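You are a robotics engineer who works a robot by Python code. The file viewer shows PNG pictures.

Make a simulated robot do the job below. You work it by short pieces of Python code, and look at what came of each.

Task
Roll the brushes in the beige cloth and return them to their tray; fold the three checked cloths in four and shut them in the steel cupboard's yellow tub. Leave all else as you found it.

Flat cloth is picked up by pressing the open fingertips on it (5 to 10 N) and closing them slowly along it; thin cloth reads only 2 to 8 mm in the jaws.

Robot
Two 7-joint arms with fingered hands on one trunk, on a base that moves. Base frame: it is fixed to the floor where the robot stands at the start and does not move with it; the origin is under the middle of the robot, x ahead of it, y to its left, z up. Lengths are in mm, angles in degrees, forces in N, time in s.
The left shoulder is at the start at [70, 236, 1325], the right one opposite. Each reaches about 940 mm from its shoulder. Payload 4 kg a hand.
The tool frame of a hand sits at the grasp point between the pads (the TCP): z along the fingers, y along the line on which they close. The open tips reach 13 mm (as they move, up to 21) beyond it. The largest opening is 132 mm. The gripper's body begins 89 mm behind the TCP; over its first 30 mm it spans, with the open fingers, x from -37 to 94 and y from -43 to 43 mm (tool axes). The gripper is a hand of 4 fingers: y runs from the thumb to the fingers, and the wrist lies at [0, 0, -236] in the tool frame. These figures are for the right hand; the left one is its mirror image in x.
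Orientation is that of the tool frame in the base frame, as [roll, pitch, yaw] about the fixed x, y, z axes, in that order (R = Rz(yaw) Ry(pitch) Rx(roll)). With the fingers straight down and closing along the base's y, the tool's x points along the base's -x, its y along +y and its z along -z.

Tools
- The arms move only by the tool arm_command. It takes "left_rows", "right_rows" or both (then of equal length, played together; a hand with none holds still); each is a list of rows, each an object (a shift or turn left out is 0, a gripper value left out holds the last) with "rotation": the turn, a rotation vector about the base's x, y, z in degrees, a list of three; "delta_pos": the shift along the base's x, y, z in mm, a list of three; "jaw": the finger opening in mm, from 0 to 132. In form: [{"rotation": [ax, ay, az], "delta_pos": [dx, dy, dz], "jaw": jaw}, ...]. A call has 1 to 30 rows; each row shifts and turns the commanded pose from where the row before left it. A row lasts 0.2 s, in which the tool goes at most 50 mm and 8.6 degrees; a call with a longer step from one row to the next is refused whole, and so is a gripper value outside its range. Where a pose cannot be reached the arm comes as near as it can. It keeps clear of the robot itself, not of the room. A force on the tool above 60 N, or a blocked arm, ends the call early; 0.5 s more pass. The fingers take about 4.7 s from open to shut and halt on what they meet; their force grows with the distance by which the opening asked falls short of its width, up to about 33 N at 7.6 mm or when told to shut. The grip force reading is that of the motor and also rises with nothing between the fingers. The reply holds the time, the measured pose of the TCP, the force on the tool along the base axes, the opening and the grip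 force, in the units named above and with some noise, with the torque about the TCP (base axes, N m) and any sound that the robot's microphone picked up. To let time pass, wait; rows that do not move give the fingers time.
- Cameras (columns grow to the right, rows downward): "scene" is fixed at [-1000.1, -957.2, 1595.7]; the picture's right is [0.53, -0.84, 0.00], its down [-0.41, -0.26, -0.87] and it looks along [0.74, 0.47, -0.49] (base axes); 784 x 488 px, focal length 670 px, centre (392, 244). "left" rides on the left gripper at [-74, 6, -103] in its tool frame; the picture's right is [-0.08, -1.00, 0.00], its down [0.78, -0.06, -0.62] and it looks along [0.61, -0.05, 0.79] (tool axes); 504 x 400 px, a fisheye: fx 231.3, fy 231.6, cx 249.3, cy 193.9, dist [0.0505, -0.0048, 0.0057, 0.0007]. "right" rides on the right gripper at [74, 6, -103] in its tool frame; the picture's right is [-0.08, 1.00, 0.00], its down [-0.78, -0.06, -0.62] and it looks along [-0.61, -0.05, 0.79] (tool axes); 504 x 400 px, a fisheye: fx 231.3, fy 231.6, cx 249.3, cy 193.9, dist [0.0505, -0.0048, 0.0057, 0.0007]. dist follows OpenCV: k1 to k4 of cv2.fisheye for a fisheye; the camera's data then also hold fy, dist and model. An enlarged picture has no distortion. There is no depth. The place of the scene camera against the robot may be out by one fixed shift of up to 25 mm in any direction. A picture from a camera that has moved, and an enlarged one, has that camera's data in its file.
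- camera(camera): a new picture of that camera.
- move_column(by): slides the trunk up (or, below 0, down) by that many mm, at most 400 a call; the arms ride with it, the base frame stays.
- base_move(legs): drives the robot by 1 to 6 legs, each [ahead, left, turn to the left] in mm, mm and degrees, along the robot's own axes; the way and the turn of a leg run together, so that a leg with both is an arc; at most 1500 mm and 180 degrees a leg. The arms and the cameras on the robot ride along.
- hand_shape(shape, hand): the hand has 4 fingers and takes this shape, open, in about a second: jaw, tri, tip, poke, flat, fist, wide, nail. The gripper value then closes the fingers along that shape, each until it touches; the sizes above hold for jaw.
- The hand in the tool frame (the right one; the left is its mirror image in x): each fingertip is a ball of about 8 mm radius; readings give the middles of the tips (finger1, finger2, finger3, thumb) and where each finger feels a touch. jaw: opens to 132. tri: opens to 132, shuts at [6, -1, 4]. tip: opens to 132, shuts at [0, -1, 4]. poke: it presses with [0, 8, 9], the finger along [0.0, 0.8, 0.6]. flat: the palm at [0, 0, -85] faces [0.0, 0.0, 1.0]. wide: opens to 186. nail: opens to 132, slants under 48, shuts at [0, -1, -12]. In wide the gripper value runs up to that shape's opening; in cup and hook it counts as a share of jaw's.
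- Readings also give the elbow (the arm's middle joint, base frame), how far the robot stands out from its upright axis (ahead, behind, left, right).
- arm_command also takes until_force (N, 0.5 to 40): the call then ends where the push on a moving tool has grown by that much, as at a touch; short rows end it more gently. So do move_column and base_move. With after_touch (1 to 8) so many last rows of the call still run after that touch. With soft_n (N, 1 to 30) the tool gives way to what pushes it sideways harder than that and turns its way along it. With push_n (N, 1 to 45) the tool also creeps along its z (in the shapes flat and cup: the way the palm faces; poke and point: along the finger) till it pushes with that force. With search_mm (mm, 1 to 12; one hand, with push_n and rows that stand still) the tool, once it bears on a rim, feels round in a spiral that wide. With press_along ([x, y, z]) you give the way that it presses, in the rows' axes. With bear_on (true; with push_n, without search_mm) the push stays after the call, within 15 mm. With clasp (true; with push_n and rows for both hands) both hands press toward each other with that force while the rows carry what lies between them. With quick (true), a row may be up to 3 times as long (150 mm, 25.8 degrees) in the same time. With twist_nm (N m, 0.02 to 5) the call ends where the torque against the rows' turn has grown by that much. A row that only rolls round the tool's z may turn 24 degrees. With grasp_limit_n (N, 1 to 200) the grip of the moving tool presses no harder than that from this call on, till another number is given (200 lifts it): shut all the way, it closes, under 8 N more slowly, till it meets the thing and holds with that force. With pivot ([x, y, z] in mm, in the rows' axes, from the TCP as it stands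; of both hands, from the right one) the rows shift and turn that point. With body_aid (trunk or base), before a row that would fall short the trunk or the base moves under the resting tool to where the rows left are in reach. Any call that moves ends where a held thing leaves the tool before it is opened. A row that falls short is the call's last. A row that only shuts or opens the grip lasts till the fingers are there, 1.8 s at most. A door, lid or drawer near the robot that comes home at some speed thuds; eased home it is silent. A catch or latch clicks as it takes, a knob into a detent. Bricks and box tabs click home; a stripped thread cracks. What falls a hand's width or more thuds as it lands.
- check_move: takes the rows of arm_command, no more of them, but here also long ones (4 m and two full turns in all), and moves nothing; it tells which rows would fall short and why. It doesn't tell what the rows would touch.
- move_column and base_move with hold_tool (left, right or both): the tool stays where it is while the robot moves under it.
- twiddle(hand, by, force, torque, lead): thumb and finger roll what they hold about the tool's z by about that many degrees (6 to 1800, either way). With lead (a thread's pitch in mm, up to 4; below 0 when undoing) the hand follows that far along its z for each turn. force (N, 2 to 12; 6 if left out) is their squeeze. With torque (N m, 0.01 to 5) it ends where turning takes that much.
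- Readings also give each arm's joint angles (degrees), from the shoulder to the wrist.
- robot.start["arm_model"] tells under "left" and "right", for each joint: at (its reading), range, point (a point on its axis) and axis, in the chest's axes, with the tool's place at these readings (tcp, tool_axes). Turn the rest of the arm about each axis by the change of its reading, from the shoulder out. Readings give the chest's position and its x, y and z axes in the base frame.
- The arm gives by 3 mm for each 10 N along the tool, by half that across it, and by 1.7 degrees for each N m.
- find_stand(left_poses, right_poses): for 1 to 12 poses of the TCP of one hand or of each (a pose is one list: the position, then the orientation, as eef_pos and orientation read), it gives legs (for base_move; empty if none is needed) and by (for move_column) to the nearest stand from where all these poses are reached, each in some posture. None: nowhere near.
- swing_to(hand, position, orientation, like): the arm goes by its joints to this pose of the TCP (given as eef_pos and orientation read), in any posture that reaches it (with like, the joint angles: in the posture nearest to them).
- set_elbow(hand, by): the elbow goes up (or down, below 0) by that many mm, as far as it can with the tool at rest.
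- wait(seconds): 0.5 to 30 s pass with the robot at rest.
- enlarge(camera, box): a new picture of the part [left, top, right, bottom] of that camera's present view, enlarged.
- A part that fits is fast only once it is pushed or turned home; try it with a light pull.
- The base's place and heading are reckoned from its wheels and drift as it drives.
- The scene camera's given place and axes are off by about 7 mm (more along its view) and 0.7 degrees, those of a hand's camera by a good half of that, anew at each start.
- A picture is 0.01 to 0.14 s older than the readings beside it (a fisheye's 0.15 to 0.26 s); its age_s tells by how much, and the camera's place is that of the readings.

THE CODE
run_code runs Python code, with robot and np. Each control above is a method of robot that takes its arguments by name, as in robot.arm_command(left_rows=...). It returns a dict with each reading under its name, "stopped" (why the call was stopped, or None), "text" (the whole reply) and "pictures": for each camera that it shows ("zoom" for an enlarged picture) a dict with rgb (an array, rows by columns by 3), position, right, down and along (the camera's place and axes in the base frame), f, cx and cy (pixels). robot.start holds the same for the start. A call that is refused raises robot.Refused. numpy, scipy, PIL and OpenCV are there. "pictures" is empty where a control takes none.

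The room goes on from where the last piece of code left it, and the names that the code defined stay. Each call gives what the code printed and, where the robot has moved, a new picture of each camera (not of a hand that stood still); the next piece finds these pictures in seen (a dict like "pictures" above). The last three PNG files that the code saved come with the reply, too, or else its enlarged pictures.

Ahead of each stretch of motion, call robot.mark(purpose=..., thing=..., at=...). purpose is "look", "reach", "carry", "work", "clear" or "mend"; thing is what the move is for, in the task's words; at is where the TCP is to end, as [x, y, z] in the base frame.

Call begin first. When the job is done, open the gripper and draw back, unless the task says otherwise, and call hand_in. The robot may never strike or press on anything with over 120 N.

Request:
begin()

```text
The code runs in /workdir/runs/start0.
time_s: 0.0
left_eef_pos: [335.1, 39.2, 676.5]
left_orientation: [-179.9, 0.0, -179.8]
left_wrist_force: [0.0, 0.0, 0.0]
left_torque: [0.0, 0.0, 0.0]
left_opening: 131.8
left_gripper_force: 0.2
left_shape: jaw
left_fingertips: [[-23.2, 74.0, 4.9], [-0.2, 73.4, 5.4], [23.3, 73.4, 4.9], [-0.1, -76.2, 4.1]]
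left_joint angles: [-7.8, 5.4, -36.5, 94.4, 3.0, -84.8, 124.0]
left_elbow: [47.9, 249.9, 976.9]
right_eef_pos: [314.8, -265.3, 663.2]
right_orientation: [179.8, 0.2, -179.9]
right_wrist_force: [0.0, 0.0, 0.0]
right_torque: [0.0, 0.0, 0.0]
right_opening: 132.0
right_gripper_force: 0.1
right_shape: jaw
right_fingertips: [[23.1, 73.7, 5.2], [0.5, 74.4, 5.5], [-22.7, 73.9, 4.5], [-0.2, -75.2, 4.2]]
right_joint angles: [-7.6, 34.3, -21.7, 97.4, -64.4, -58.6, 0.3]
right_elbow: [59.8, -420.9, 1029.8]
trunk travel left (down, up): [-804.0, 136.0]
robot x, y, heading: [0.3, -0.4, 0.3]
stands out: [430.0, 290.0, 320.0, 500.0]
chest position: [2.0, -1.4, 1324.3]
chest axes: [[1.0, 0.0, -0.0015], [0.0, 1.0, 0.001], [0.0015, -0.001, 1.0]]
at 0 s; pictures: scene, right, left
```

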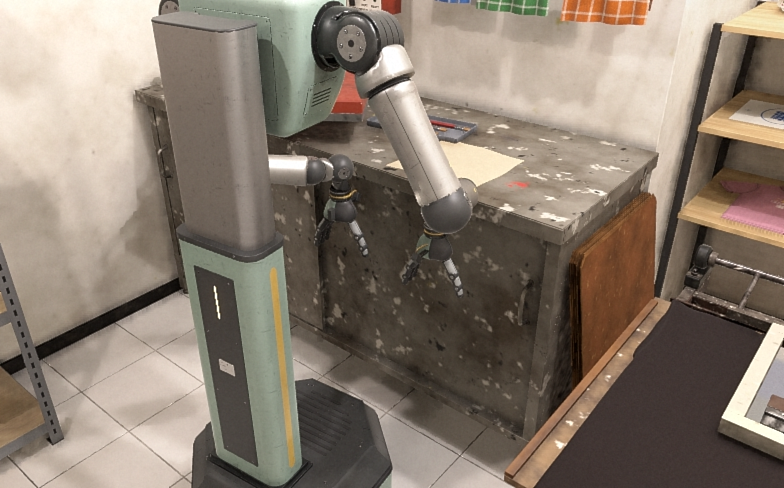

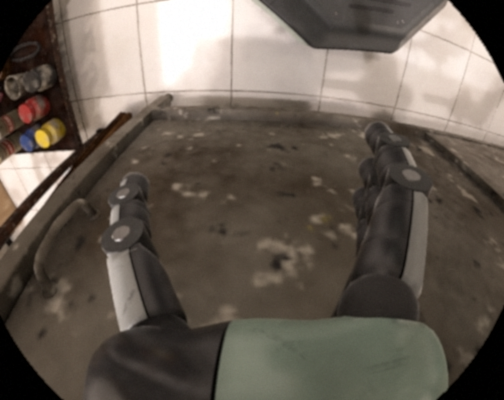

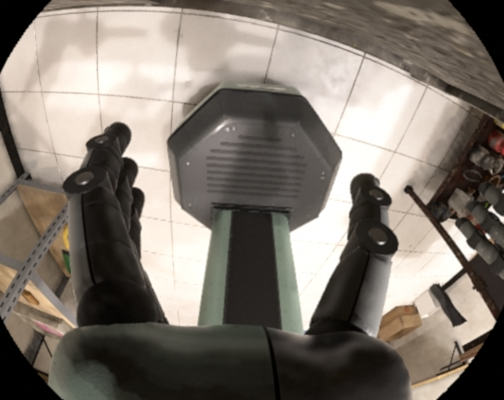

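```python
import json
print(robot.start.keys())
print(json.dumps(robot.start["arm_model"])[:3000])
for k,p in robot.start["pictures"].items():
    print(k,{a:(b if a!='rgb' else b.shape) for a,b in p.items()})
from PIL import Image
def save(im,name): Image.fromarray(im).save(name)
r=robot.enlarge(camera="scene",box=[320,60,560,210]); save(r["pictures"]["zoom"]["rgb"],"z1.png")
print({a:(b if a!='rgb' else b.shape) for a,b in r["pictures"]["zoom"].items()})
r=robot.enlarge(camera="scene",box=[400,0,680,100]); save(r["pictures"]["zoom"]["rgb"],"z2.png")
r=robot.enlarge(camera="scene",box=[260,150,660,450]); save(r["pictures"]["zoom"]["rgb"],"z3.png")
```

```text
dict_keys(['stopped', 'text', 'time_s', 'left_eef_pos', 'left_orientation', 'left_wrist_force', 'left_torque', 'left_opening', 'left_gripper_force', 'left_shape', 'left_fingertips', 'left_joint angles', 'left_elbow', 'right_eef_pos', 'right_orientation', 'right_wrist_force', 'right_torque', 'right_opening', 'right_gripper_force', 'right_shape', 'right_fingertips', 'right_joint angles', 'right_elbow', 'trunk travel left (down, up)', 'robot x, y, heading', 'stands out', 'chest position', 'chest axes', 'pictures', 'arm_model'])
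{"left": {"at": [-7.79, 5.39, -36.46, 94.37, 3.03, -84.75, 123.96], "range": [[-66.0, 170.0], [-23.0, 147.0], [-147.0, 147.0], [2.0, 144.0], [-84.0, 84.0], [-115.0, 115.0], [-172.0, 172.0]], "point": [[68.0, 163.5, 0.2], [68.0, 236.8, 0.1], [54.1, 246.5, -102.7], [46.4, 250.5, -347.7], [267.5, 84.7, -403.3], [332.5, 41.2, -410.2], [332.7, 41.0, -465.2]], "axis": [[0.0, -1.0, 0.001], [0.991, -0.0001, -0.1341], [0.1335, -0.093, 0.9867], [-0.5991, -0.8007, 0.0056], [0.073, -0.0477, 0.9962], [-0.5561, -0.8311, 0.001], [-0.003, 0.0032, 1.0]], "slides": [false, false, false, false, false, false, false], "tcp": [333.2, 40.5, -646.5], "tool_axes": [[-1.0, -0.0029, -0.003], [-0.0029, 1.0, -0.0032], [0.003, -0.0032, -1.0]]}, "right": {"at": [-7.56, 34.26, -21.67, 97.39, -64.38, -58.56, 0.26], "range": [[-66.0, 170.0], [-23.0, 147.0], [-147.0, 147.0], [2.0, 144.0], [-84.0, 84.0], [-115.0, 115.0], [-172.0, 172.0]], "point": [[68.0, -161.0, 0.5], [68.0, -234.2, 0.6], [56.8, -293.0, -84.7], [58.8, -420.5, -294.2], [311.4, -331.7, -382.3], [311.3, -264.7, -423.1], [311.6, -264.6, -478.1]], "axis": [[0.0, -1.0, 0.001], [-0.9915, 0.0001, 0.13], [-0.1075, -0.5637, -0.819], [0.4341, -0.7677, 0.4714], [0.0085, -0.5197, -0.8543], [1.0, 0.0061, 0.0063], [0.0063, 0.0022, -1.0]], "slides": [false, false, false, false, false, false, false], "tcp": [312.8, -264.2, -659.5], "tool_axes": [[-1.0, -0.0016, -0.0063], [-0.0016, 1.0, 0.0022], [0.0063, 0.0022, -1.0]]}}
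scene {'position': array([-1000.1,  -957.2,  1595.7]), 'right': array([ 0.5348, -0.845 ,  0.    ]), 'down': array([-0.4117, -0.2606, -0.8733]), 'along': array([ 0.7379,  0.4671, -0.4872]), 'f': 670.4, 'cx': 392.0, 'cy': 244.0, 'age_s': 0.102, 'rgb': (488, 784, 3)}
right {'position': array([ 239.3, -259.2,  765.3]), 'right': array([0.0759, 0.9971, 0.0049]), 'down': array([ 0.7836, -0.0627,  0.6181]), 'along': array([ 0.6166, -0.0431, -0.7861]), 'f': 231.3, 'cx': 249.3, 'cy': 193.9, 'fy': 231.6, 'dist': array([ 0.0505, -0.0048,  0.0057,  0.0007]), 'model': 'fisheye', 'age_s': 0.194, 'rgb': (400, 504, 3)}
left {'position': array([409.6,  45.5, 780.6]), 'right': array([ 8.010e-02, -9.968e-01,  4.000e-04]), 'down': array([-0.784 , -0.0629,  0.6175]), 'along': array([-0.6155, -0.0497, -0.7865]), 'f': 231.3, 'cx': 249.3, 'cy': 193.9, 'fy': 231.6, 'dist': array([ 0.0505, -0.0048,  0.0057,  0.0007]), 'model': 'fisheye', 'age_s': 0.236, 'rgb': (400, 504, 3)}
{'position': array([-1000.1,  -957.2,  1595.7]), 'right': array([ 0.5348, -0.845 ,  0.    ]), 'down': array([-0.4117, -0.2606, -0.8733]), 'along': array([ 0.7379,  0.4671, -0.4872]), 'f': 2181.0, 'cx': 235.8, 'cy': 598.6, 'age_s': 0.102, 'rgb': (488, 784, 3)}
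at 0 s; pictures: z1.png, z2.png, z3.png
```

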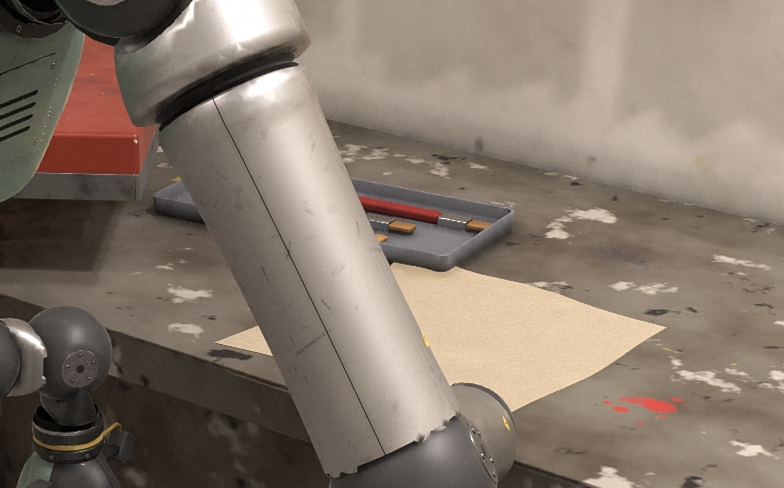

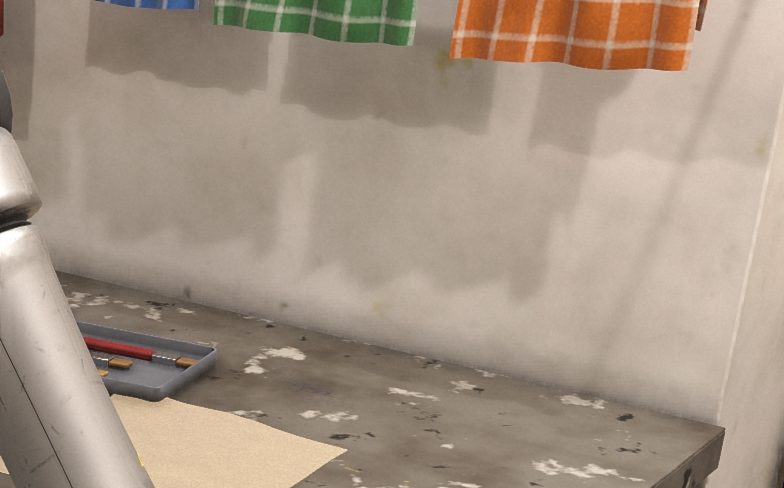

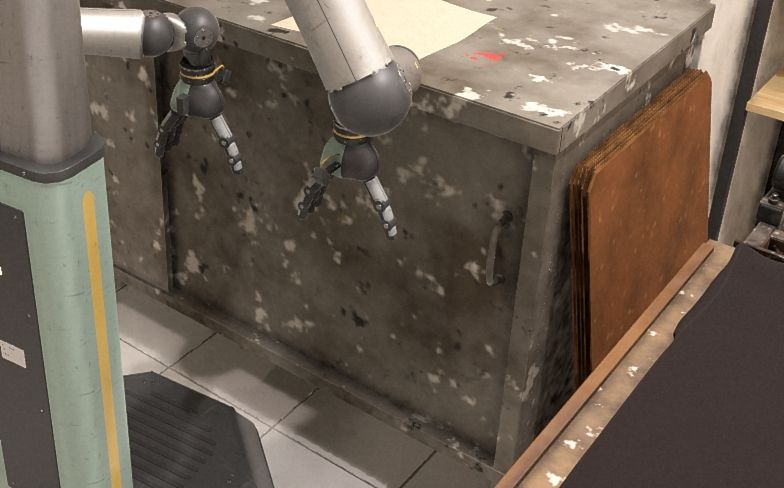

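```python
import cv2
def ray(p,u,v):
    if p.get('model')=='fisheye':
        K=np.array([[p['f'],0,p['cx']],[0,p['fy'],p['cy']],[0,0,1]])
        xd=(u-p['cx'])/p['f']; yd=(v-p['cy'])/p['fy']
        td=np.hypot(xd,yd); k=p['dist']; t=td
        for _ in range(30):
            t=t-(t*(1+k[0]*t**2+k[1]*t**4+k[2]*t**6+k[3]*t**8)-td)/(1+3*k[0]*t**2+5*k[1]*t**4+7*k[2]*t**6+9*k[3]*t**8)
        s=np.sin(t)/max(td,1e-9)
        d=xd*s*np.array(p['right'])+yd*s*np.array(p['down'])+np.cos(t)*np.array(p['along'])
    else:
        d=(u-p['cx'])/p['f']*np.array(p['right'])+(v-p['cy'])/p['f']*np.array(p['down'])+np.array(p['along'])
    return np.array(p['position'],float),d/np.linalg.norm(d)
def hit(p,u,v,z=None,x=None,y=None):
    o,d=ray(p,u,v)
    if z is not None: t=(z-o[2])/d[2]
    elif x is not None: t=(x-o[0])/d[0]
    else: t=(y-o[1])/d[1]
    return np.round(o+t*d,1)
def proj(p,P):
    P=np.atleast_2d(np.array(P,float))-np.array(p['position'])
    X=P@np.array(p['right']);Y=P@np.array(p['down']);Z=P@np.array(p['along'])
    if p.get('model')=='fisheye':
        r=np.hypot(X,Y);t=np.arctan2(r,Z);k=p['dist']
        td=t*(1+k[0]*t**2+k[1]*t**4+k[2]*t**6+k[3]*t**8)
        s=td/np.maximum(r,1e-9)
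        return np.stack([p['cx']+p['f']*X*s,p['cy']+p['fy']*Y*s],-1)
    return np.stack([p['cx']+p['f']*X/Z,p['cy']+p['f']*Y/Z],-1)
def tri(*obs):
    A=np.zeros((3,3));b=np.zeros(3);rs=[]
    for p,u,v in obs:
        o,d=ray(p,u,v);M=np.eye(3)-np.outer(d,d);A+=M;b+=M@o;rs.append((o,M))
    P=np.linalg.solve(A,b)
    return np.round(P,1),[round(float(np.linalg.norm(M@(P-o))),1) for o,M in rs]
S=robot.start['pictures']['scene']; R0=robot.start['pictures']['right']; L0=robot.start['pictures']['left']
print(hit(S,523,441,z=0),hit(S,330,345,z=0),hit(S,187,293,z=0))
for z in (850,880,900,920):
    print(z,hit(S,563,232,z=z),hit(S,659,153,z=z),hit(S,134,91,z=z),hit(S,386,165,z=z),hit(S,523,160,z=z))
print(hit(R0,170,95,z=0),hit(R0,300,112,z=0),hit(R0,420,128,z=0))
print(hit(L0,250,22,z=0),hit(L0,120,7,z=0),hit(L0,400,70,z=0))
r=robot.enlarge(camera="scene",box=[110,60,330,320]); save(r["pictures"]["zoom"]["rgb"],"z1.png")
r=robot.enlarge(camera="scene",box=[300,0,480,130]); save(r["pictures"]["zoom"]["rgb"],"z2.png")
r=robot.enlarge(camera="right",box=[0,100,200,330]); save(r["pictures"]["zoom"]["rgb"],"z3.png")
```

```text
[ 547.5 -473.6    0. ] [615.3 347.7   0. ] [ 576.  1088.6    0. ]
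850 [ 394.1 -552.   850. ] [1036.4 -621.6  850. ] [ 621.5 1249.   850. ] [516.6  23.5 850. ] [ 764.6 -296.7  850. ]
880 [ 338.  -568.3  880. ] [ 954.4 -635.1  880. ] [ 556.2 1160.3  880. ] [455.6 -16.  880. ] [ 693.6 -323.2  880. ]
900 [ 300.6 -579.2  900. ] [ 899.8 -644.1  900. ] [ 512.7 1101.1  900. ] [414.9 -42.3 900. ] [ 646.2 -340.9  900. ]
920 [ 263.2 -590.1  920. ] [ 845.2 -653.1  920. ] [ 469.3 1041.9  920. ] [374.2 -68.6 920. ] [ 598.9 -358.7  920. ]
[ 397.1 -534.9    0. ] [ 497.6 -100.7    0. ] [556.1 414.9   0. ]
[454.8  46.8   0. ] [516.7 465.6   0. ] [ 396.  -490.7    0. ]
at 0 s; pictures: z1.png, z2.png, z3.png
```

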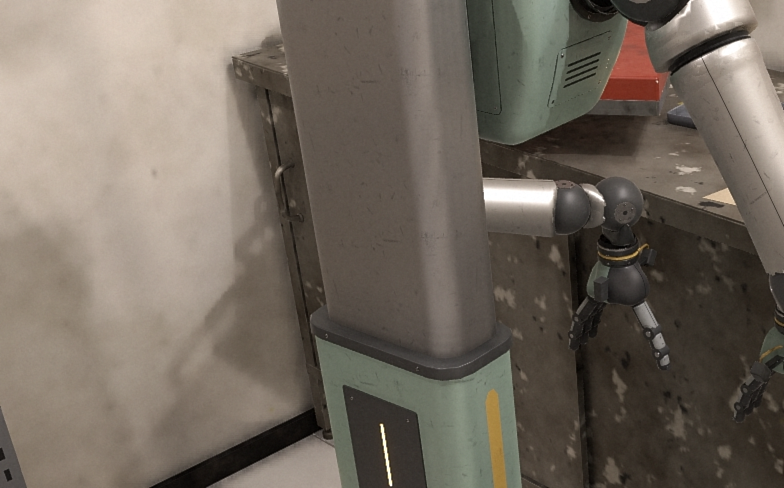

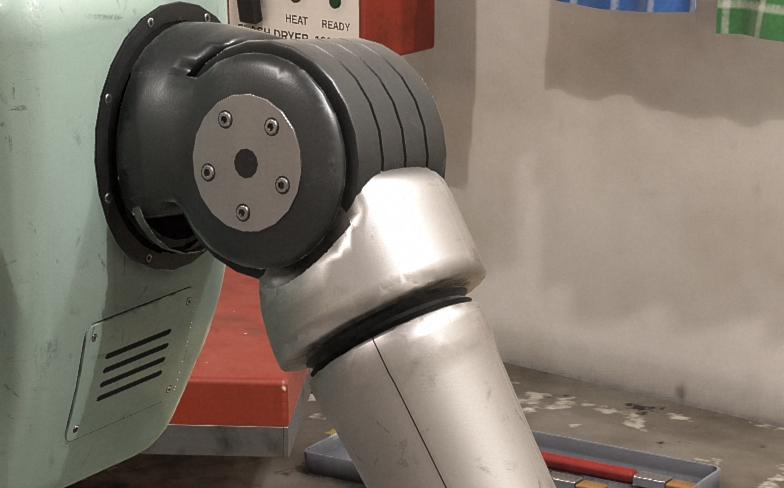

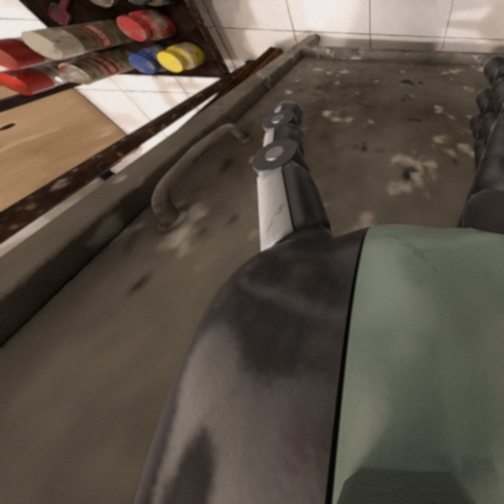

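```python
from scipy.spatial.transform import Rotation as Rot
from scipy.optimize import least_squares
AM=robot.start["arm_model"]
ST=dict(robot.start)
def upd(r):
    for k,v in r.items():
        if k not in('pictures','text'): ST[k]=v
    return r
def RM(rpy): return Rot.from_euler('xyz',rpy,degrees=True).as_matrix()
def RPY(M): return Rot.from_matrix(M).as_euler('xyz',degrees=True)
def pose(h): return np.array(ST[h+'_eef_pos'],float),RM(ST[h+'_orientation'])
def fk(h,q,chest=None):
    m=AM[h];R=np.eye(3);t=np.zeros(3);pts=[]
    for i in range(7):
        a=np.array(m['axis'][i]);a=a/np.linalg.norm(a);p=np.array(m['point'][i])
        pts.append(R@p+t)
        Ri=Rot.from_rotvec(a*np.radians(q[i]-m['at'][i])).as_matrix()
        t=t+R@(p-Ri@p);R=R@Ri
    P=R@np.array(m['tcp'])+t;M=R@np.array(m['tool_axes']).T
    if chest is None: c=np.array(ST['chest position']);C=np.array(ST['chest axes']).T
    else: c,C=chest
    return C@P+c,C@M,np.array([C@p+c for p in pts])
for h in('left','right'):
    P,M,pts=fk(h,ST[h+'_joint angles']);print(P,RPY(M),pts.round())
def ik(h,P,M,q0,chest=None,w=0.02):
    m=AM[h];lo=np.array(m['range'])[:,0]+2;hi=np.array(m['range'])[:,1]-2
    q0=np.clip(np.array(q0,float),lo+.1,hi-.1)
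    def f(q):
        p,R,_=fk(h,q,chest)
        return np.r_[p-P,Rot.from_matrix(R@M.T).as_rotvec()*300,w*(q-q0)]
    s=least_squares(f,q0,bounds=(lo,hi))
    return s.x,np.linalg.norm(s.fun[:3]),np.degrees(np.linalg.norm(s.fun[3:6])/300)
def down(yaw=0,pitch=0,roll=0):
    # fingers down, tool y along base y turned by yaw; pitch>0 tips the fingers toward +x(after yaw is applied in base)
    return Rot.from_euler('y',-pitch,degrees=True).as_matrix()@Rot.from_euler('x',roll,degrees=True).as_matrix()@Rot.from_euler('z',yaw,degrees=True).as_matrix()@RM([180,0,180])
for h,P in(('left',[480,200,1080]),('right',[450,-200,1080])):
  for dz in (0,130):
    ch=(np.array(ST['chest position'])+[0,0,dz],np.array(ST['chest axes']).T)
    for yaw in(0,90,-90,180):
        q=ST[h+'_joint angles']
        best=None
        for q7 in (-120,0,120):
            qq=list(q);qq[6]=q7
            s=ik(h,np.array(P),down(yaw),qq,ch)
            if best is None or s[1]+s[2]<best[1]+best[2]-0.1:best=s
        print(h,dz,yaw,best[0].round(),round(best[1],1),round(best[2],1),fk(h,best[0],ch)[2][3].round())
```

```text
[333.86098252  39.58746621 677.44731674] [-1.79886112e+02  5.30447784e-02 -1.79864287e+02] [[  70.  162. 1325.]
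 [  70.  235. 1325.]
 [  56.  245. 1222.]
 [  48.  249.  977.]
 [ 269.   84.  921.]
 [ 334.   40.  914.]
 [ 334.   40.  859.]]
[ 313.13703431 -265.3500837   663.88871258] [ 179.88870201    0.2156472  -179.89726447] [[  70. -162. 1325.]
 [  70. -236. 1325.]
 [  59. -294. 1239.]
 [  60. -422. 1030.]
 [ 313. -333.  941.]
 [ 312. -266.  900.]
 [ 312. -266.  845.]]
left 0 0 [ 112.   41. -106.  114.  -82.   14. -109.] 0.0 0.0 [ 333.  443. 1422.]
left 0 90 [   5.   -3.   -3.  129.   -7. -113. -170.] 92.9 21.3 [133. 216. 982.]
left 0 -90 [   5.   -0.   -5.  129.    0. -113.    5.] 92.6 21.2 [134. 230. 982.]
left 0 180 [   5.   -0.   -5.  129.   -0. -113.  -85.] 92.6 21.2 [134. 230. 982.]
left 130 0 [  87.   42.  -97.  108.  -82.   -5. -114.] 0.0 0.0 [ 348.  445. 1436.]
left 130 90 [   5.   -3.   -2.  117.   -8. -113. -170.] 41.1 8.9 [ 130.  214. 1112.]
left 130 -90 [   5.   -0.   -5.  117.    0. -113.    5.] 40.7 8.8 [ 131.  230. 1111.]
left 130 180 [   5.   -0.   -5.  117.    0. -113.  -85.] 40.7 8.8 [ 131.  230. 1111.]
right 0 0 [ 113.   44. -106.  121.  -82.   14.   76.] 0.0 0.0 [ 324. -454. 1422.]
right 0 90 [ 113.   44. -106.  121.  -82.   14.  -14.] 0.0 0.0 [ 324. -454. 1422.]
right 0 -90 [ 113.   44. -106.  121.  -82.   14.  166.] 0.0 0.0 [ 324. -454. 1422.]
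right 0 180 [ 113.   44. -106.  121.  -82.   14. -104.] 0.0 0.0 [ 324. -454. 1422.]
right 130 0 [ 87.  44. -98. 115. -82.  -6.  71.] 0.0 0.0 [ 340. -455. 1436.]
right 130 90 [ 87.  44. -98. 115. -82.  -6. -19.] 0.0 0.0 [ 340. -456. 1436.]
right 130 -90 [ 87.  44. -98. 115. -82.  -6. 161.] 0.0 0.0 [ 340. -455. 1436.]
right 130 180 [  87.   44.  -98.  115.  -82.   -6. -109.] 0.0 0.0 [ 340. -455. 1436.]
at 0 s; pictures: none, as the robot has not moved
```

```python
from scipy.spatial.transform import Slerp
def mkrows(wps,start,step=45,ang=8.0,n=None):
    """wps: list of (P,M,jaw[,nrows]); returns rows"""
    P0,M0=start;rows=[]
    for w in wps:
        P=np.array(w[0],float) if w[0] is not None else P0; M=w[1] if w[1] is not None else M0
        jaw=w[2] if len(w)>2 else None
        rv=np.degrees(Rot.from_matrix(M@M0.T).as_rotvec());d=P-P0
        k=max(1,int(np.ceil(np.linalg.norm(d)/step)),int(np.ceil(np.linalg.norm(rv)/ang)))
        if len(w)>3 and w[3]: k=max(k,w[3])
        for i in range(k):
            r={"delta_pos":[float(x) for x in d/k],"rotation":[float(x) for x in rv/k]}
            if jaw is not None: r["jaw"]=float(jaw)
            rows.append(r)
        P0,M0=P,M
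    return rows
def need(P0,M0,P,M,step,ang):
    return max(1,int(np.ceil(np.linalg.norm(np.array(P)-P0)/step)),int(np.ceil(np.degrees(Rot.from_matrix(M@M0.T).magnitude())/ang)))
def mk2(wl,wr,step=45,ang=8.0):
    sl=pose('left');sr=pose('right');L=[];R=[]
    for a,b in zip(wl,wr):
        a=list(a)+[None]*(4-len(a));b=list(b)+[None]*(4-len(b))
        if a[0] is None:a[0]=sl[0]
        if a[1] is None:a[1]=sl[1]
        if b[0] is None:b[0]=sr[0]
        if b[1] is None:b[1]=sr[1]
        k=max(need(*sl,a[0],a[1],step,ang),need(*sr,b[0],b[1],step,ang),a[3] or 0,b[3] or 0)
        a[3]=k;b[3]=k
        L+=mkrows([a],sl,step,ang);R+=mkrows([b],sr,step,ang)
        sl=(np.array(a[0],float),a[1]);sr=(np.array(b[0],float),b[1])
    return L,R
def brief(r=None,hands=('left','right')):
    if r is not None and r.get('stopped'): print('STOPPED:',r['stopped'])
    for h in hands:
        print(h[0],'p',ST[h+'_eef_pos'],'o',ST[h+'_orientation'],'F',ST[h+'_wrist_force'],'op',ST[h+'_opening'],'g',ST[h+'_gripper_force'],'q',[round(x) for x in ST[h+'_joint angles']])
    if r is not None:
        known=('time_s','left_','right_','trunk travel','robot x','stands out','chest ')
        for l in r['text'].split('\n'):
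            if l.strip() and not l.startswith(known): print('  >',l)
def run(L=None,R=None,hands=None,**kw):
    n=len(L if L is not None else R);r=None
    for i in range(0,n,30):
        a={}
        if L is not None:a['left_rows']=L[i:i+30]
        if R is not None:a['right_rows']=R[i:i+30]
        r=upd(robot.arm_command(**a,**kw))
        if r['stopped']:break
    brief(r,hands or [h for h,x in(('left',L),('right',R)) if x is not None]);return r
def go(h,wps,step=45,ang=8.0,**kw):
    rows=mkrows(wps,pose(h),step,ang)
    return run(L=rows,**kw) if h=='left' else run(R=rows,**kw)
def go2(wl,wr,step=45,ang=8.0,**kw):
    L,R=mk2(wl,wr,step,ang);return run(L,R,**kw)
def chk(h,wps):
    rows=mkrows(wps,pose(h),4000,170)
    r=robot.check_move(**{h+'_rows':rows});print(r['text']);return r
def chk2(wl,wr):
    L,R=mk2(wl,wr,4000,170)
    r=robot.check_move(left_rows=L,right_rows=R);print(r['text']);return r
print(hit(S,362,121,z=900),hit(S,362,121,z=950),hit(S,362,121,z=1000))
print(hit(S,478,127,z=870),hit(S,456,143,z=850),hit(S,367,120,z=870))
r=chk2([([335,100,830],down(-40,5)),([360,150,930],down(-110,15)),([440,150,980],down(-180,25))],[([315,-265,830],down(0,5)),([340,-260,930],down(0,15)),([420,-250,980],down(0,25))])
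print(r.keys())
```

```text
[679.7 218.8 900. ] [559.  134.3 950. ] [ 438.3   49.8 1000. ]
[903.9 -81.1 870. ] [784.3 -64.6 850. ] [769.4 261.3 870. ]
right hand would fall short: row 2, 3 (row 2: joint 4, 5 at its end (1 is at the shoulder); short by 10.0 mm and 1.0 degrees; another posture of the arm reaches the last pose; with body_aid the robot looks for a place from which the rows are in reach)
left fingertips at the last pose, as now bent (base frame): [[421.0, 77.0, 966.0], [442.0, 77.0, 976.0], [462.0, 77.0, 986.0], [441.0, 227.0, 977.0]]
right fingertips at the last pose, as now bent (base frame): [[401.0, -176.0, 967.0], [421.0, -176.0, 976.0], [442.0, -176.0, 986.0], [421.0, -325.0, 977.0]]
dict_keys(['stopped', 'text', 'right hand would fall short', 'left fingertips at the last pose, as now bent (base frame)', 'right fingertips at the last pose, as now bent (base frame)', 'pictures'])
at 0 s; pictures: scene
```

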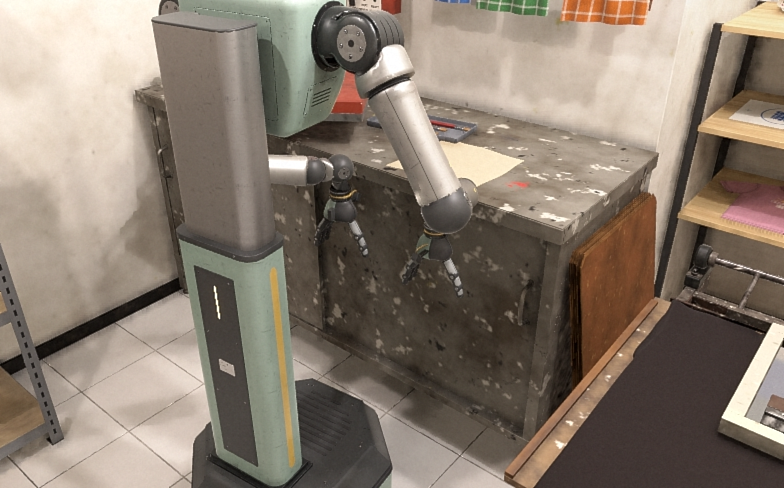

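```python
robot.mark(purpose="reach",thing="brushes",at=[470,-230,1060])
r=upd(robot.move_column(by=130));brief(r)
print(ST['chest position'],ST['trunk travel left (down, up)'])
wl=[([340,70,930],down(-50,5)),([380,100,1020],down(-120,15)),([430,110,1080],down(-180,22))]
wr=[([335,-262,930],down(0,5)),([400,-250,1010],down(0,15)),([470,-230,1070],down(0,22))]
r=chk2(wl,wr)
```

```text
STOPPED: the force on the tool passed its limit at 64 N (the readings are from after the stop); the commanded pose is now the measured one
l p [314.4, 41.2, 739.9] o [179.5, -10.2, 179.5] F [0.0, -0.4, 0.6] op 132.0 g 0.0 q [-8, -1, -30, 88, 2, -91, 117]
r p [314.3, -266.4, 746.0] o [179.7, 0.2, -179.9] F [-0.2, -0.3, 0.1] op 132.0 g 0.1 q [-8, 34, -21, 98, -66, -59, 2]
  > stops so far: 1, the hardest at 64 N
  > stopped: the force on the tool passed its limit at 64 N (the readings are from after the stop); the commanded pose is now the measured one
  > the left hand was carried 21.0 mm aside
[1.5, -2.2, 1402.5] [-882.0, 58.0]
left hand would fall short: row 3 (row 3: joint 6 at its end (1 is at the shoulder); short by 69.0 mm and 52.0 degrees; another posture of the arm reaches the last pose; with body_aid the robot looks for a place from which the rows are in reach)
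left fingertips at the last pose, as now bent (base frame): [[409.0, 38.0, 1067.0], [430.0, 38.0, 1075.0], [452.0, 38.0, 1083.0], [430.0, 188.0, 1076.0]]
right fingertips at the last pose, as now bent (base frame): [[450.0, -154.0, 1058.0], [471.0, -154.0, 1066.0], [493.0, -154.0, 1075.0], [471.0, -303.0, 1067.0]]
at 2 s; hardest force stop 64 N; pictures: scene, right, left
```

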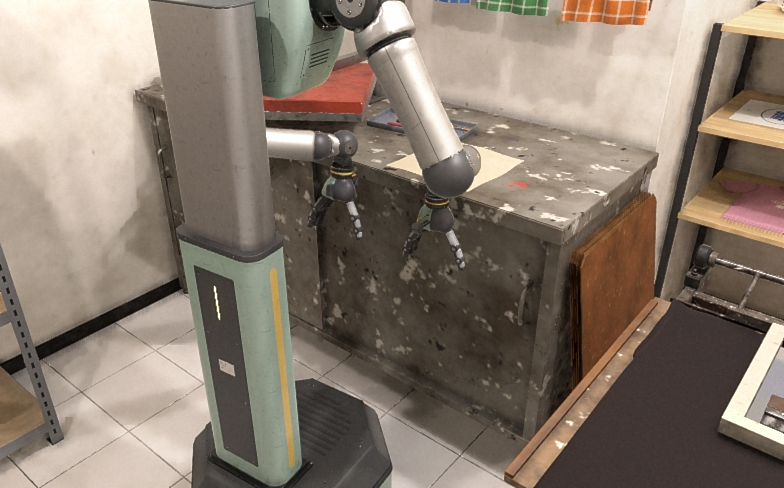

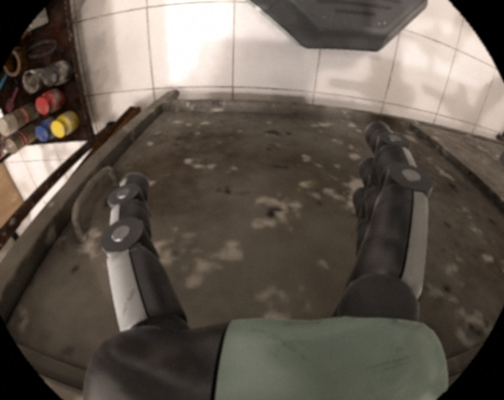

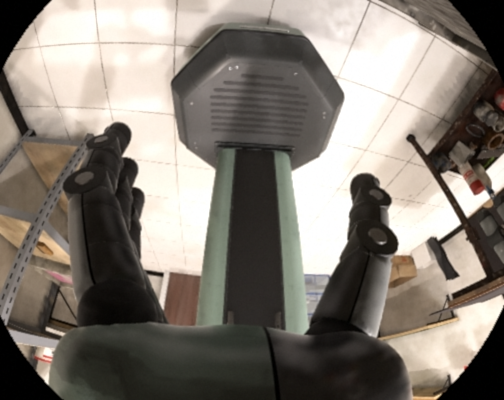

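```python
R1=seen['right'];L1=seen['left'];S1=seen['scene']
print(L1['position'],R1['position'])
print('spot',tri((R0,278,262),(R1,270,213)))
r=robot.enlarge(camera="scene",box=[380,190,600,460]);Z1=r["pictures"]["zoom"];save(Z1["rgb"],"z1.png")
r=robot.enlarge(camera="scene",box=[260,40,560,230]);Z2=r["pictures"]["zoom"];save(Z2["rgb"],"z2.png")
save(cv2.resize(R1['rgb'],None,fx=2,fy=2,interpolation=cv2.INTER_CUBIC),"z3.png")
```

```text
[405.9  45.5 829.4] [ 238.9 -260.3  848.1]
spot (array([ 457.7, -244.7,  614.2]), [2.1, 2.1])
at 2 s; pictures: z1.png, z2.png, z3.png
```

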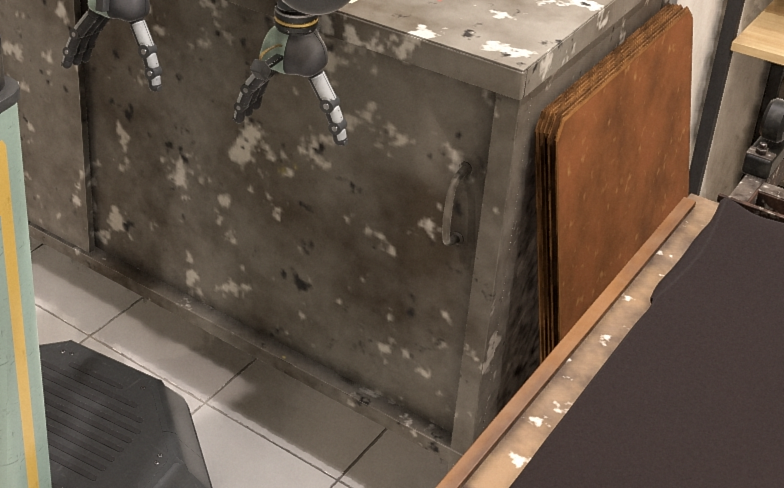

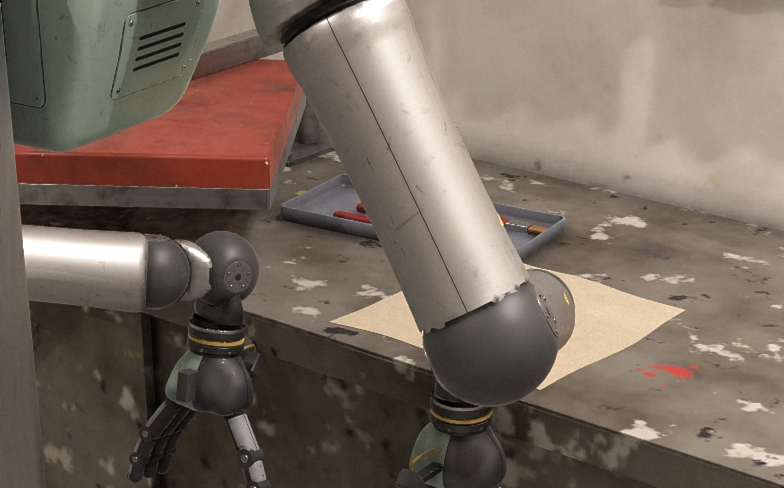

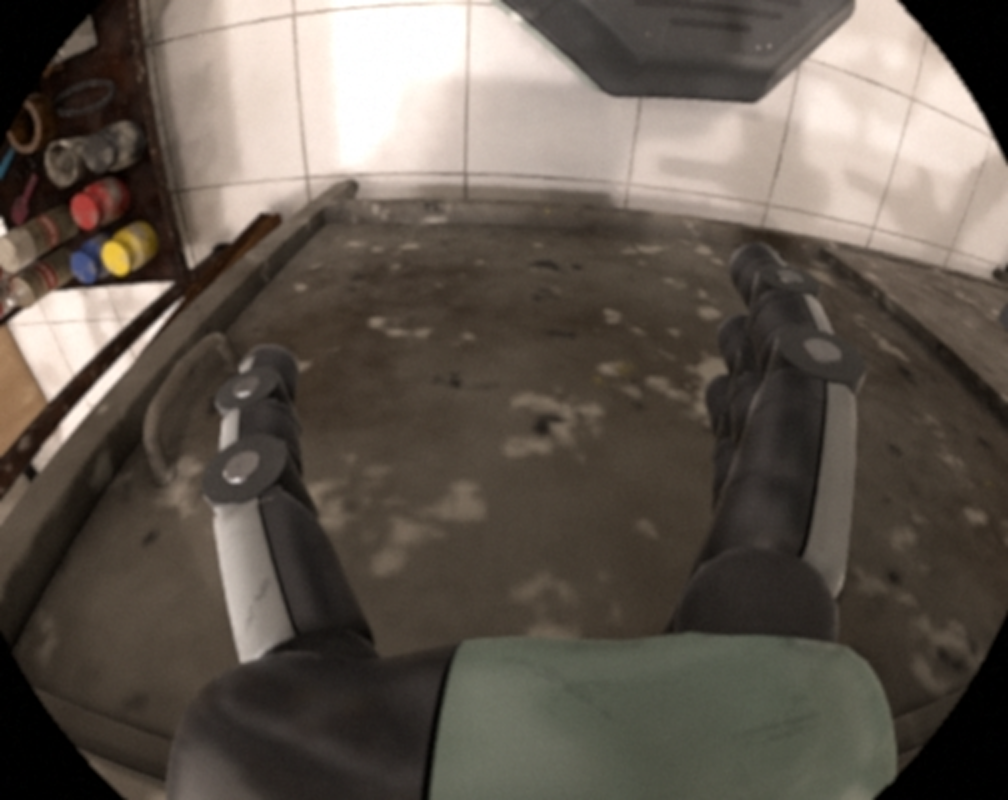

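```python
print('htop',tri((Z1,465,170),(R1,84,239)))
print('hbot',tri((Z1,457,238),(R1,114,177)))
print('spot',tri((Z1,315,155),(R1,271,212),(R0,278,262)))
print('spot2',tri((Z1,300,281),(R1,272,132)))
print('spot3',tri((Z1,379,241),(R1,198,162)))
print('door edge bottom',tri((Z1,93,250),(R1,413,126)))
print('door corner',tri((Z1,452,432),(R1,163,111)))
print('door top corner',tri((Z1,494,92),(R1,8,325)))
for x in (340,360,380):print(hit(Z1,523,70,x=x),hit(Z1,521,97,x=x))
```

```text
htop (array([ 415.7, -483.7,  679.5]), [9.2, 9.2])
hbot (array([ 404.3, -487.5,  564.1]), [4.5, 4.5])
spot (array([ 439.3, -242. ,  618.1]), [17.7, 10.5, 7.3])
spot2 (array([ 453.1, -214.3,  338.3]), [7.0, 7.0])
spot3 (array([ 429.4, -359.3,  494.9]), [7.5, 7.5])
door edge bottom (array([510. , 289.6, 174.6]), [8.0, 8.0])
door corner (array([ 411.1, -519.6,  195.3]), [8.8, 8.8])
door top corner (array([ 402. , -512.3,  816.5]), [5.2, 5.2])
[ 340.  -565.5  886.7] [ 340.  -567.7  848.7]
[ 360.  -559.6  876.1] [ 360.  -561.9  837.5]
[ 380.  -553.8  865.5] [ 380.  -556.1  826.4]
at 2 s; pictures: none, as the robot has not moved
```

```python
wl=[([285,45,750],down(0,-5)),([280,55,900],down(-30,0)),([350,80,990],down(-100,15)),([440,90,1050],down(-180,25))]
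wr=[([300,-266,760],down(0,0)),([300,-262,905],down(0,0)),([390,-250,990],down(0,15)),([470,-230,1050],down(0,25))]
r=chk2(wl,wr)
def sim(h,wps,q=None,chest=None,start=None):
    q=np.array(ST[h+'_joint angles'] if q is None else q);P,M=start or pose(h)
    for w in wps:
        rows=mkrows([w],(P,M),40,8)
        for r in rows:
            P=P+r['delta_pos'];M=Rot.from_rotvec(r['rotation'],degrees=True).as_matrix()@M
            q,e,a=ik(h,P,M,q,chest,w=0.1)
        print(h,P.round(),q.round(),round(e,1),round(a,1),'elbow',fk(h,q,chest)[2][3].round())
    return q
sim('left',wl);sim('right',wr)
```

```text
every row is in reach
left fingertips at the last pose, as now bent (base frame): [[419.0, 18.0, 1036.0], [440.0, 18.0, 1045.0], [462.0, 18.0, 1054.0], [440.0, 168.0, 1046.0]]
right fingertips at the last pose, as now bent (base frame): [[451.0, -154.0, 1037.0], [471.0, -154.0, 1046.0], [492.0, -154.0, 1056.0], [471.0, -303.0, 1047.0]]
left [285.  45. 750.] [-13.   5. -35.  97.   4. -87. 121.] 0.0 0.0 elbow [  18.  248. 1058.]
left [280.  55. 900.] [ -15.    9.  -36.  125.   -6. -107.  103.] 0.0 0.0 elbow [   3.  273. 1063.]
left [350.  80. 990.] [ -12.    7.  -29.  135.  -21. -110.   38.] 0.0 0.0 elbow [  27.  261. 1058.]
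left [ 440.   90. 1050.] [  -2.   -3.  -19.  133.  -32. -111.  -44.] 0.0 0.0 elbow [  84.  208. 1055.]
right [ 300. -266.  760.] [ -9.  35. -20. 102. -70. -60.   6.] 0.0 0.0 elbow [  51. -426. 1110.]
right [ 300. -262.  905.] [ 38.  61. -71. 128. -82. -35.  60.] 0.2 0.1 elbow [ 200. -524. 1255.]
right [ 390. -250.  990.] [ 62.  61. -82. 135. -82. -35.  70.] 0.0 0.0 elbow [ 244. -525. 1313.]
right [ 470. -230. 1050.] [ 75.  56. -86. 132. -82. -35.  72.] 0.0 0.0 elbow [ 283. -507. 1349.]
at 2 s; pictures: scene
```

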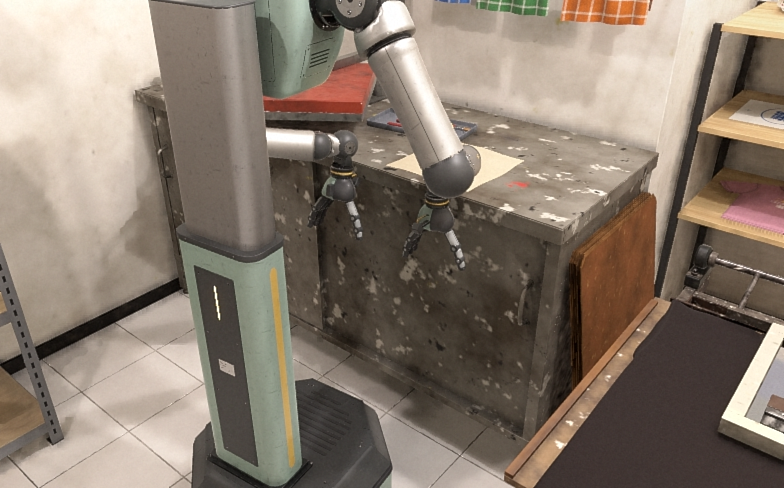

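```python
wl=[([285,45,750],down(0,-5)),([280,50,905],down(-30,0)),([320,50,970],down(-100,12)),([385,40,1020],down(-180,25))]
wr=[([300,-266,760],down(0,0)),([300,-262,905],down(0,0)),([390,-250,990],down(0,15)),([470,-230,1050],down(0,25))]
r=chk2(wl,wr)
if 'every row' in r['text']:
    robot.mark(purpose="reach",thing="brushes",at=[470,-230,1050])
    r=go2(wl,wr)
```

```text
every row is in reach
left fingertips at the last pose, as now bent (base frame): [[364.0, -32.0, 1006.0], [385.0, -32.0, 1015.0], [407.0, -32.0, 1024.0], [385.0, 118.0, 1016.0]]
right fingertips at the last pose, as now bent (base frame): [[451.0, -154.0, 1037.0], [471.0, -154.0, 1046.0], [492.0, -154.0, 1056.0], [471.0, -303.0, 1047.0]]
l p [384.5, 40.4, 1018.6] o [-180.0, -23.2, 0.1] F [1.2, -1.1, -1.4] op 132.0 g 0.0 q [-6, 2, -31, 133, -38, -112, -25]
r p [468.9, -229.0, 1050.3] o [179.9, 25.0, 179.9] F [0.4, -0.3, 0.5] op 132.0 g 0.1 q [89, 55, -102, 134, -75, -33, 75]
  > left joints allow a turn about the tool's z of: [120.0, -210.0]
  > right joints allow a turn about the tool's z of: [100.0, -250.0]
  > stops so far: 1, the hardest at 64 N
at 8 s; pictures: scene, right, left
```

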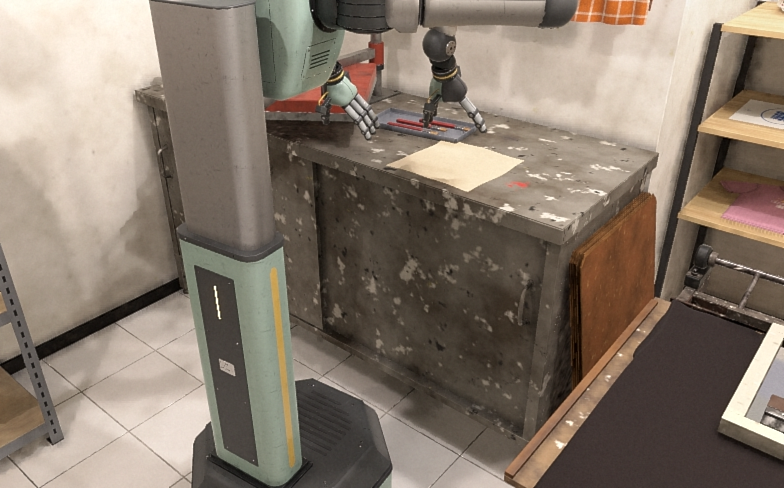

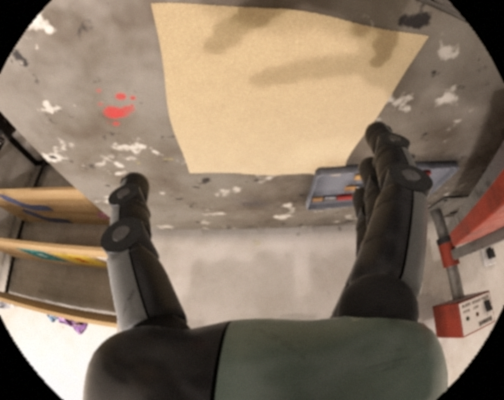

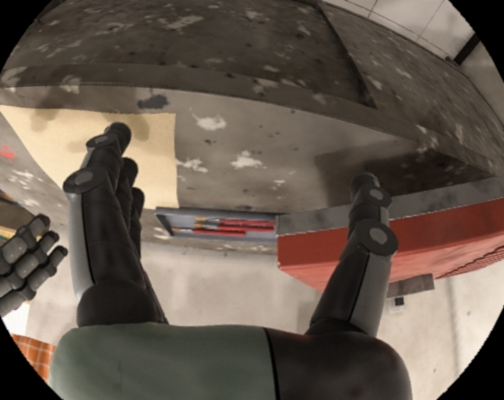

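```python
R2=seen['right'];L2=seen['left'];S2=seen['scene']
def zoom(cam,box,name):
    z=robot.enlarge(camera=cam,box=box)["pictures"]["zoom"];save(z['rgb'],name);return z
Z3=zoom('scene',[350,85,540,203],'z1.png')
ZL=zoom('left',[140,160,300,280],'z2.png')
def big(p,name,k=2): save(cv2.resize(p['rgb'],None,fx=k,fy=k,interpolation=cv2.INTER_CUBIC),name)
big(R2,'z3.png')
```

```text
at 8 s; pictures: z1.png, z2.png, z3.png
```

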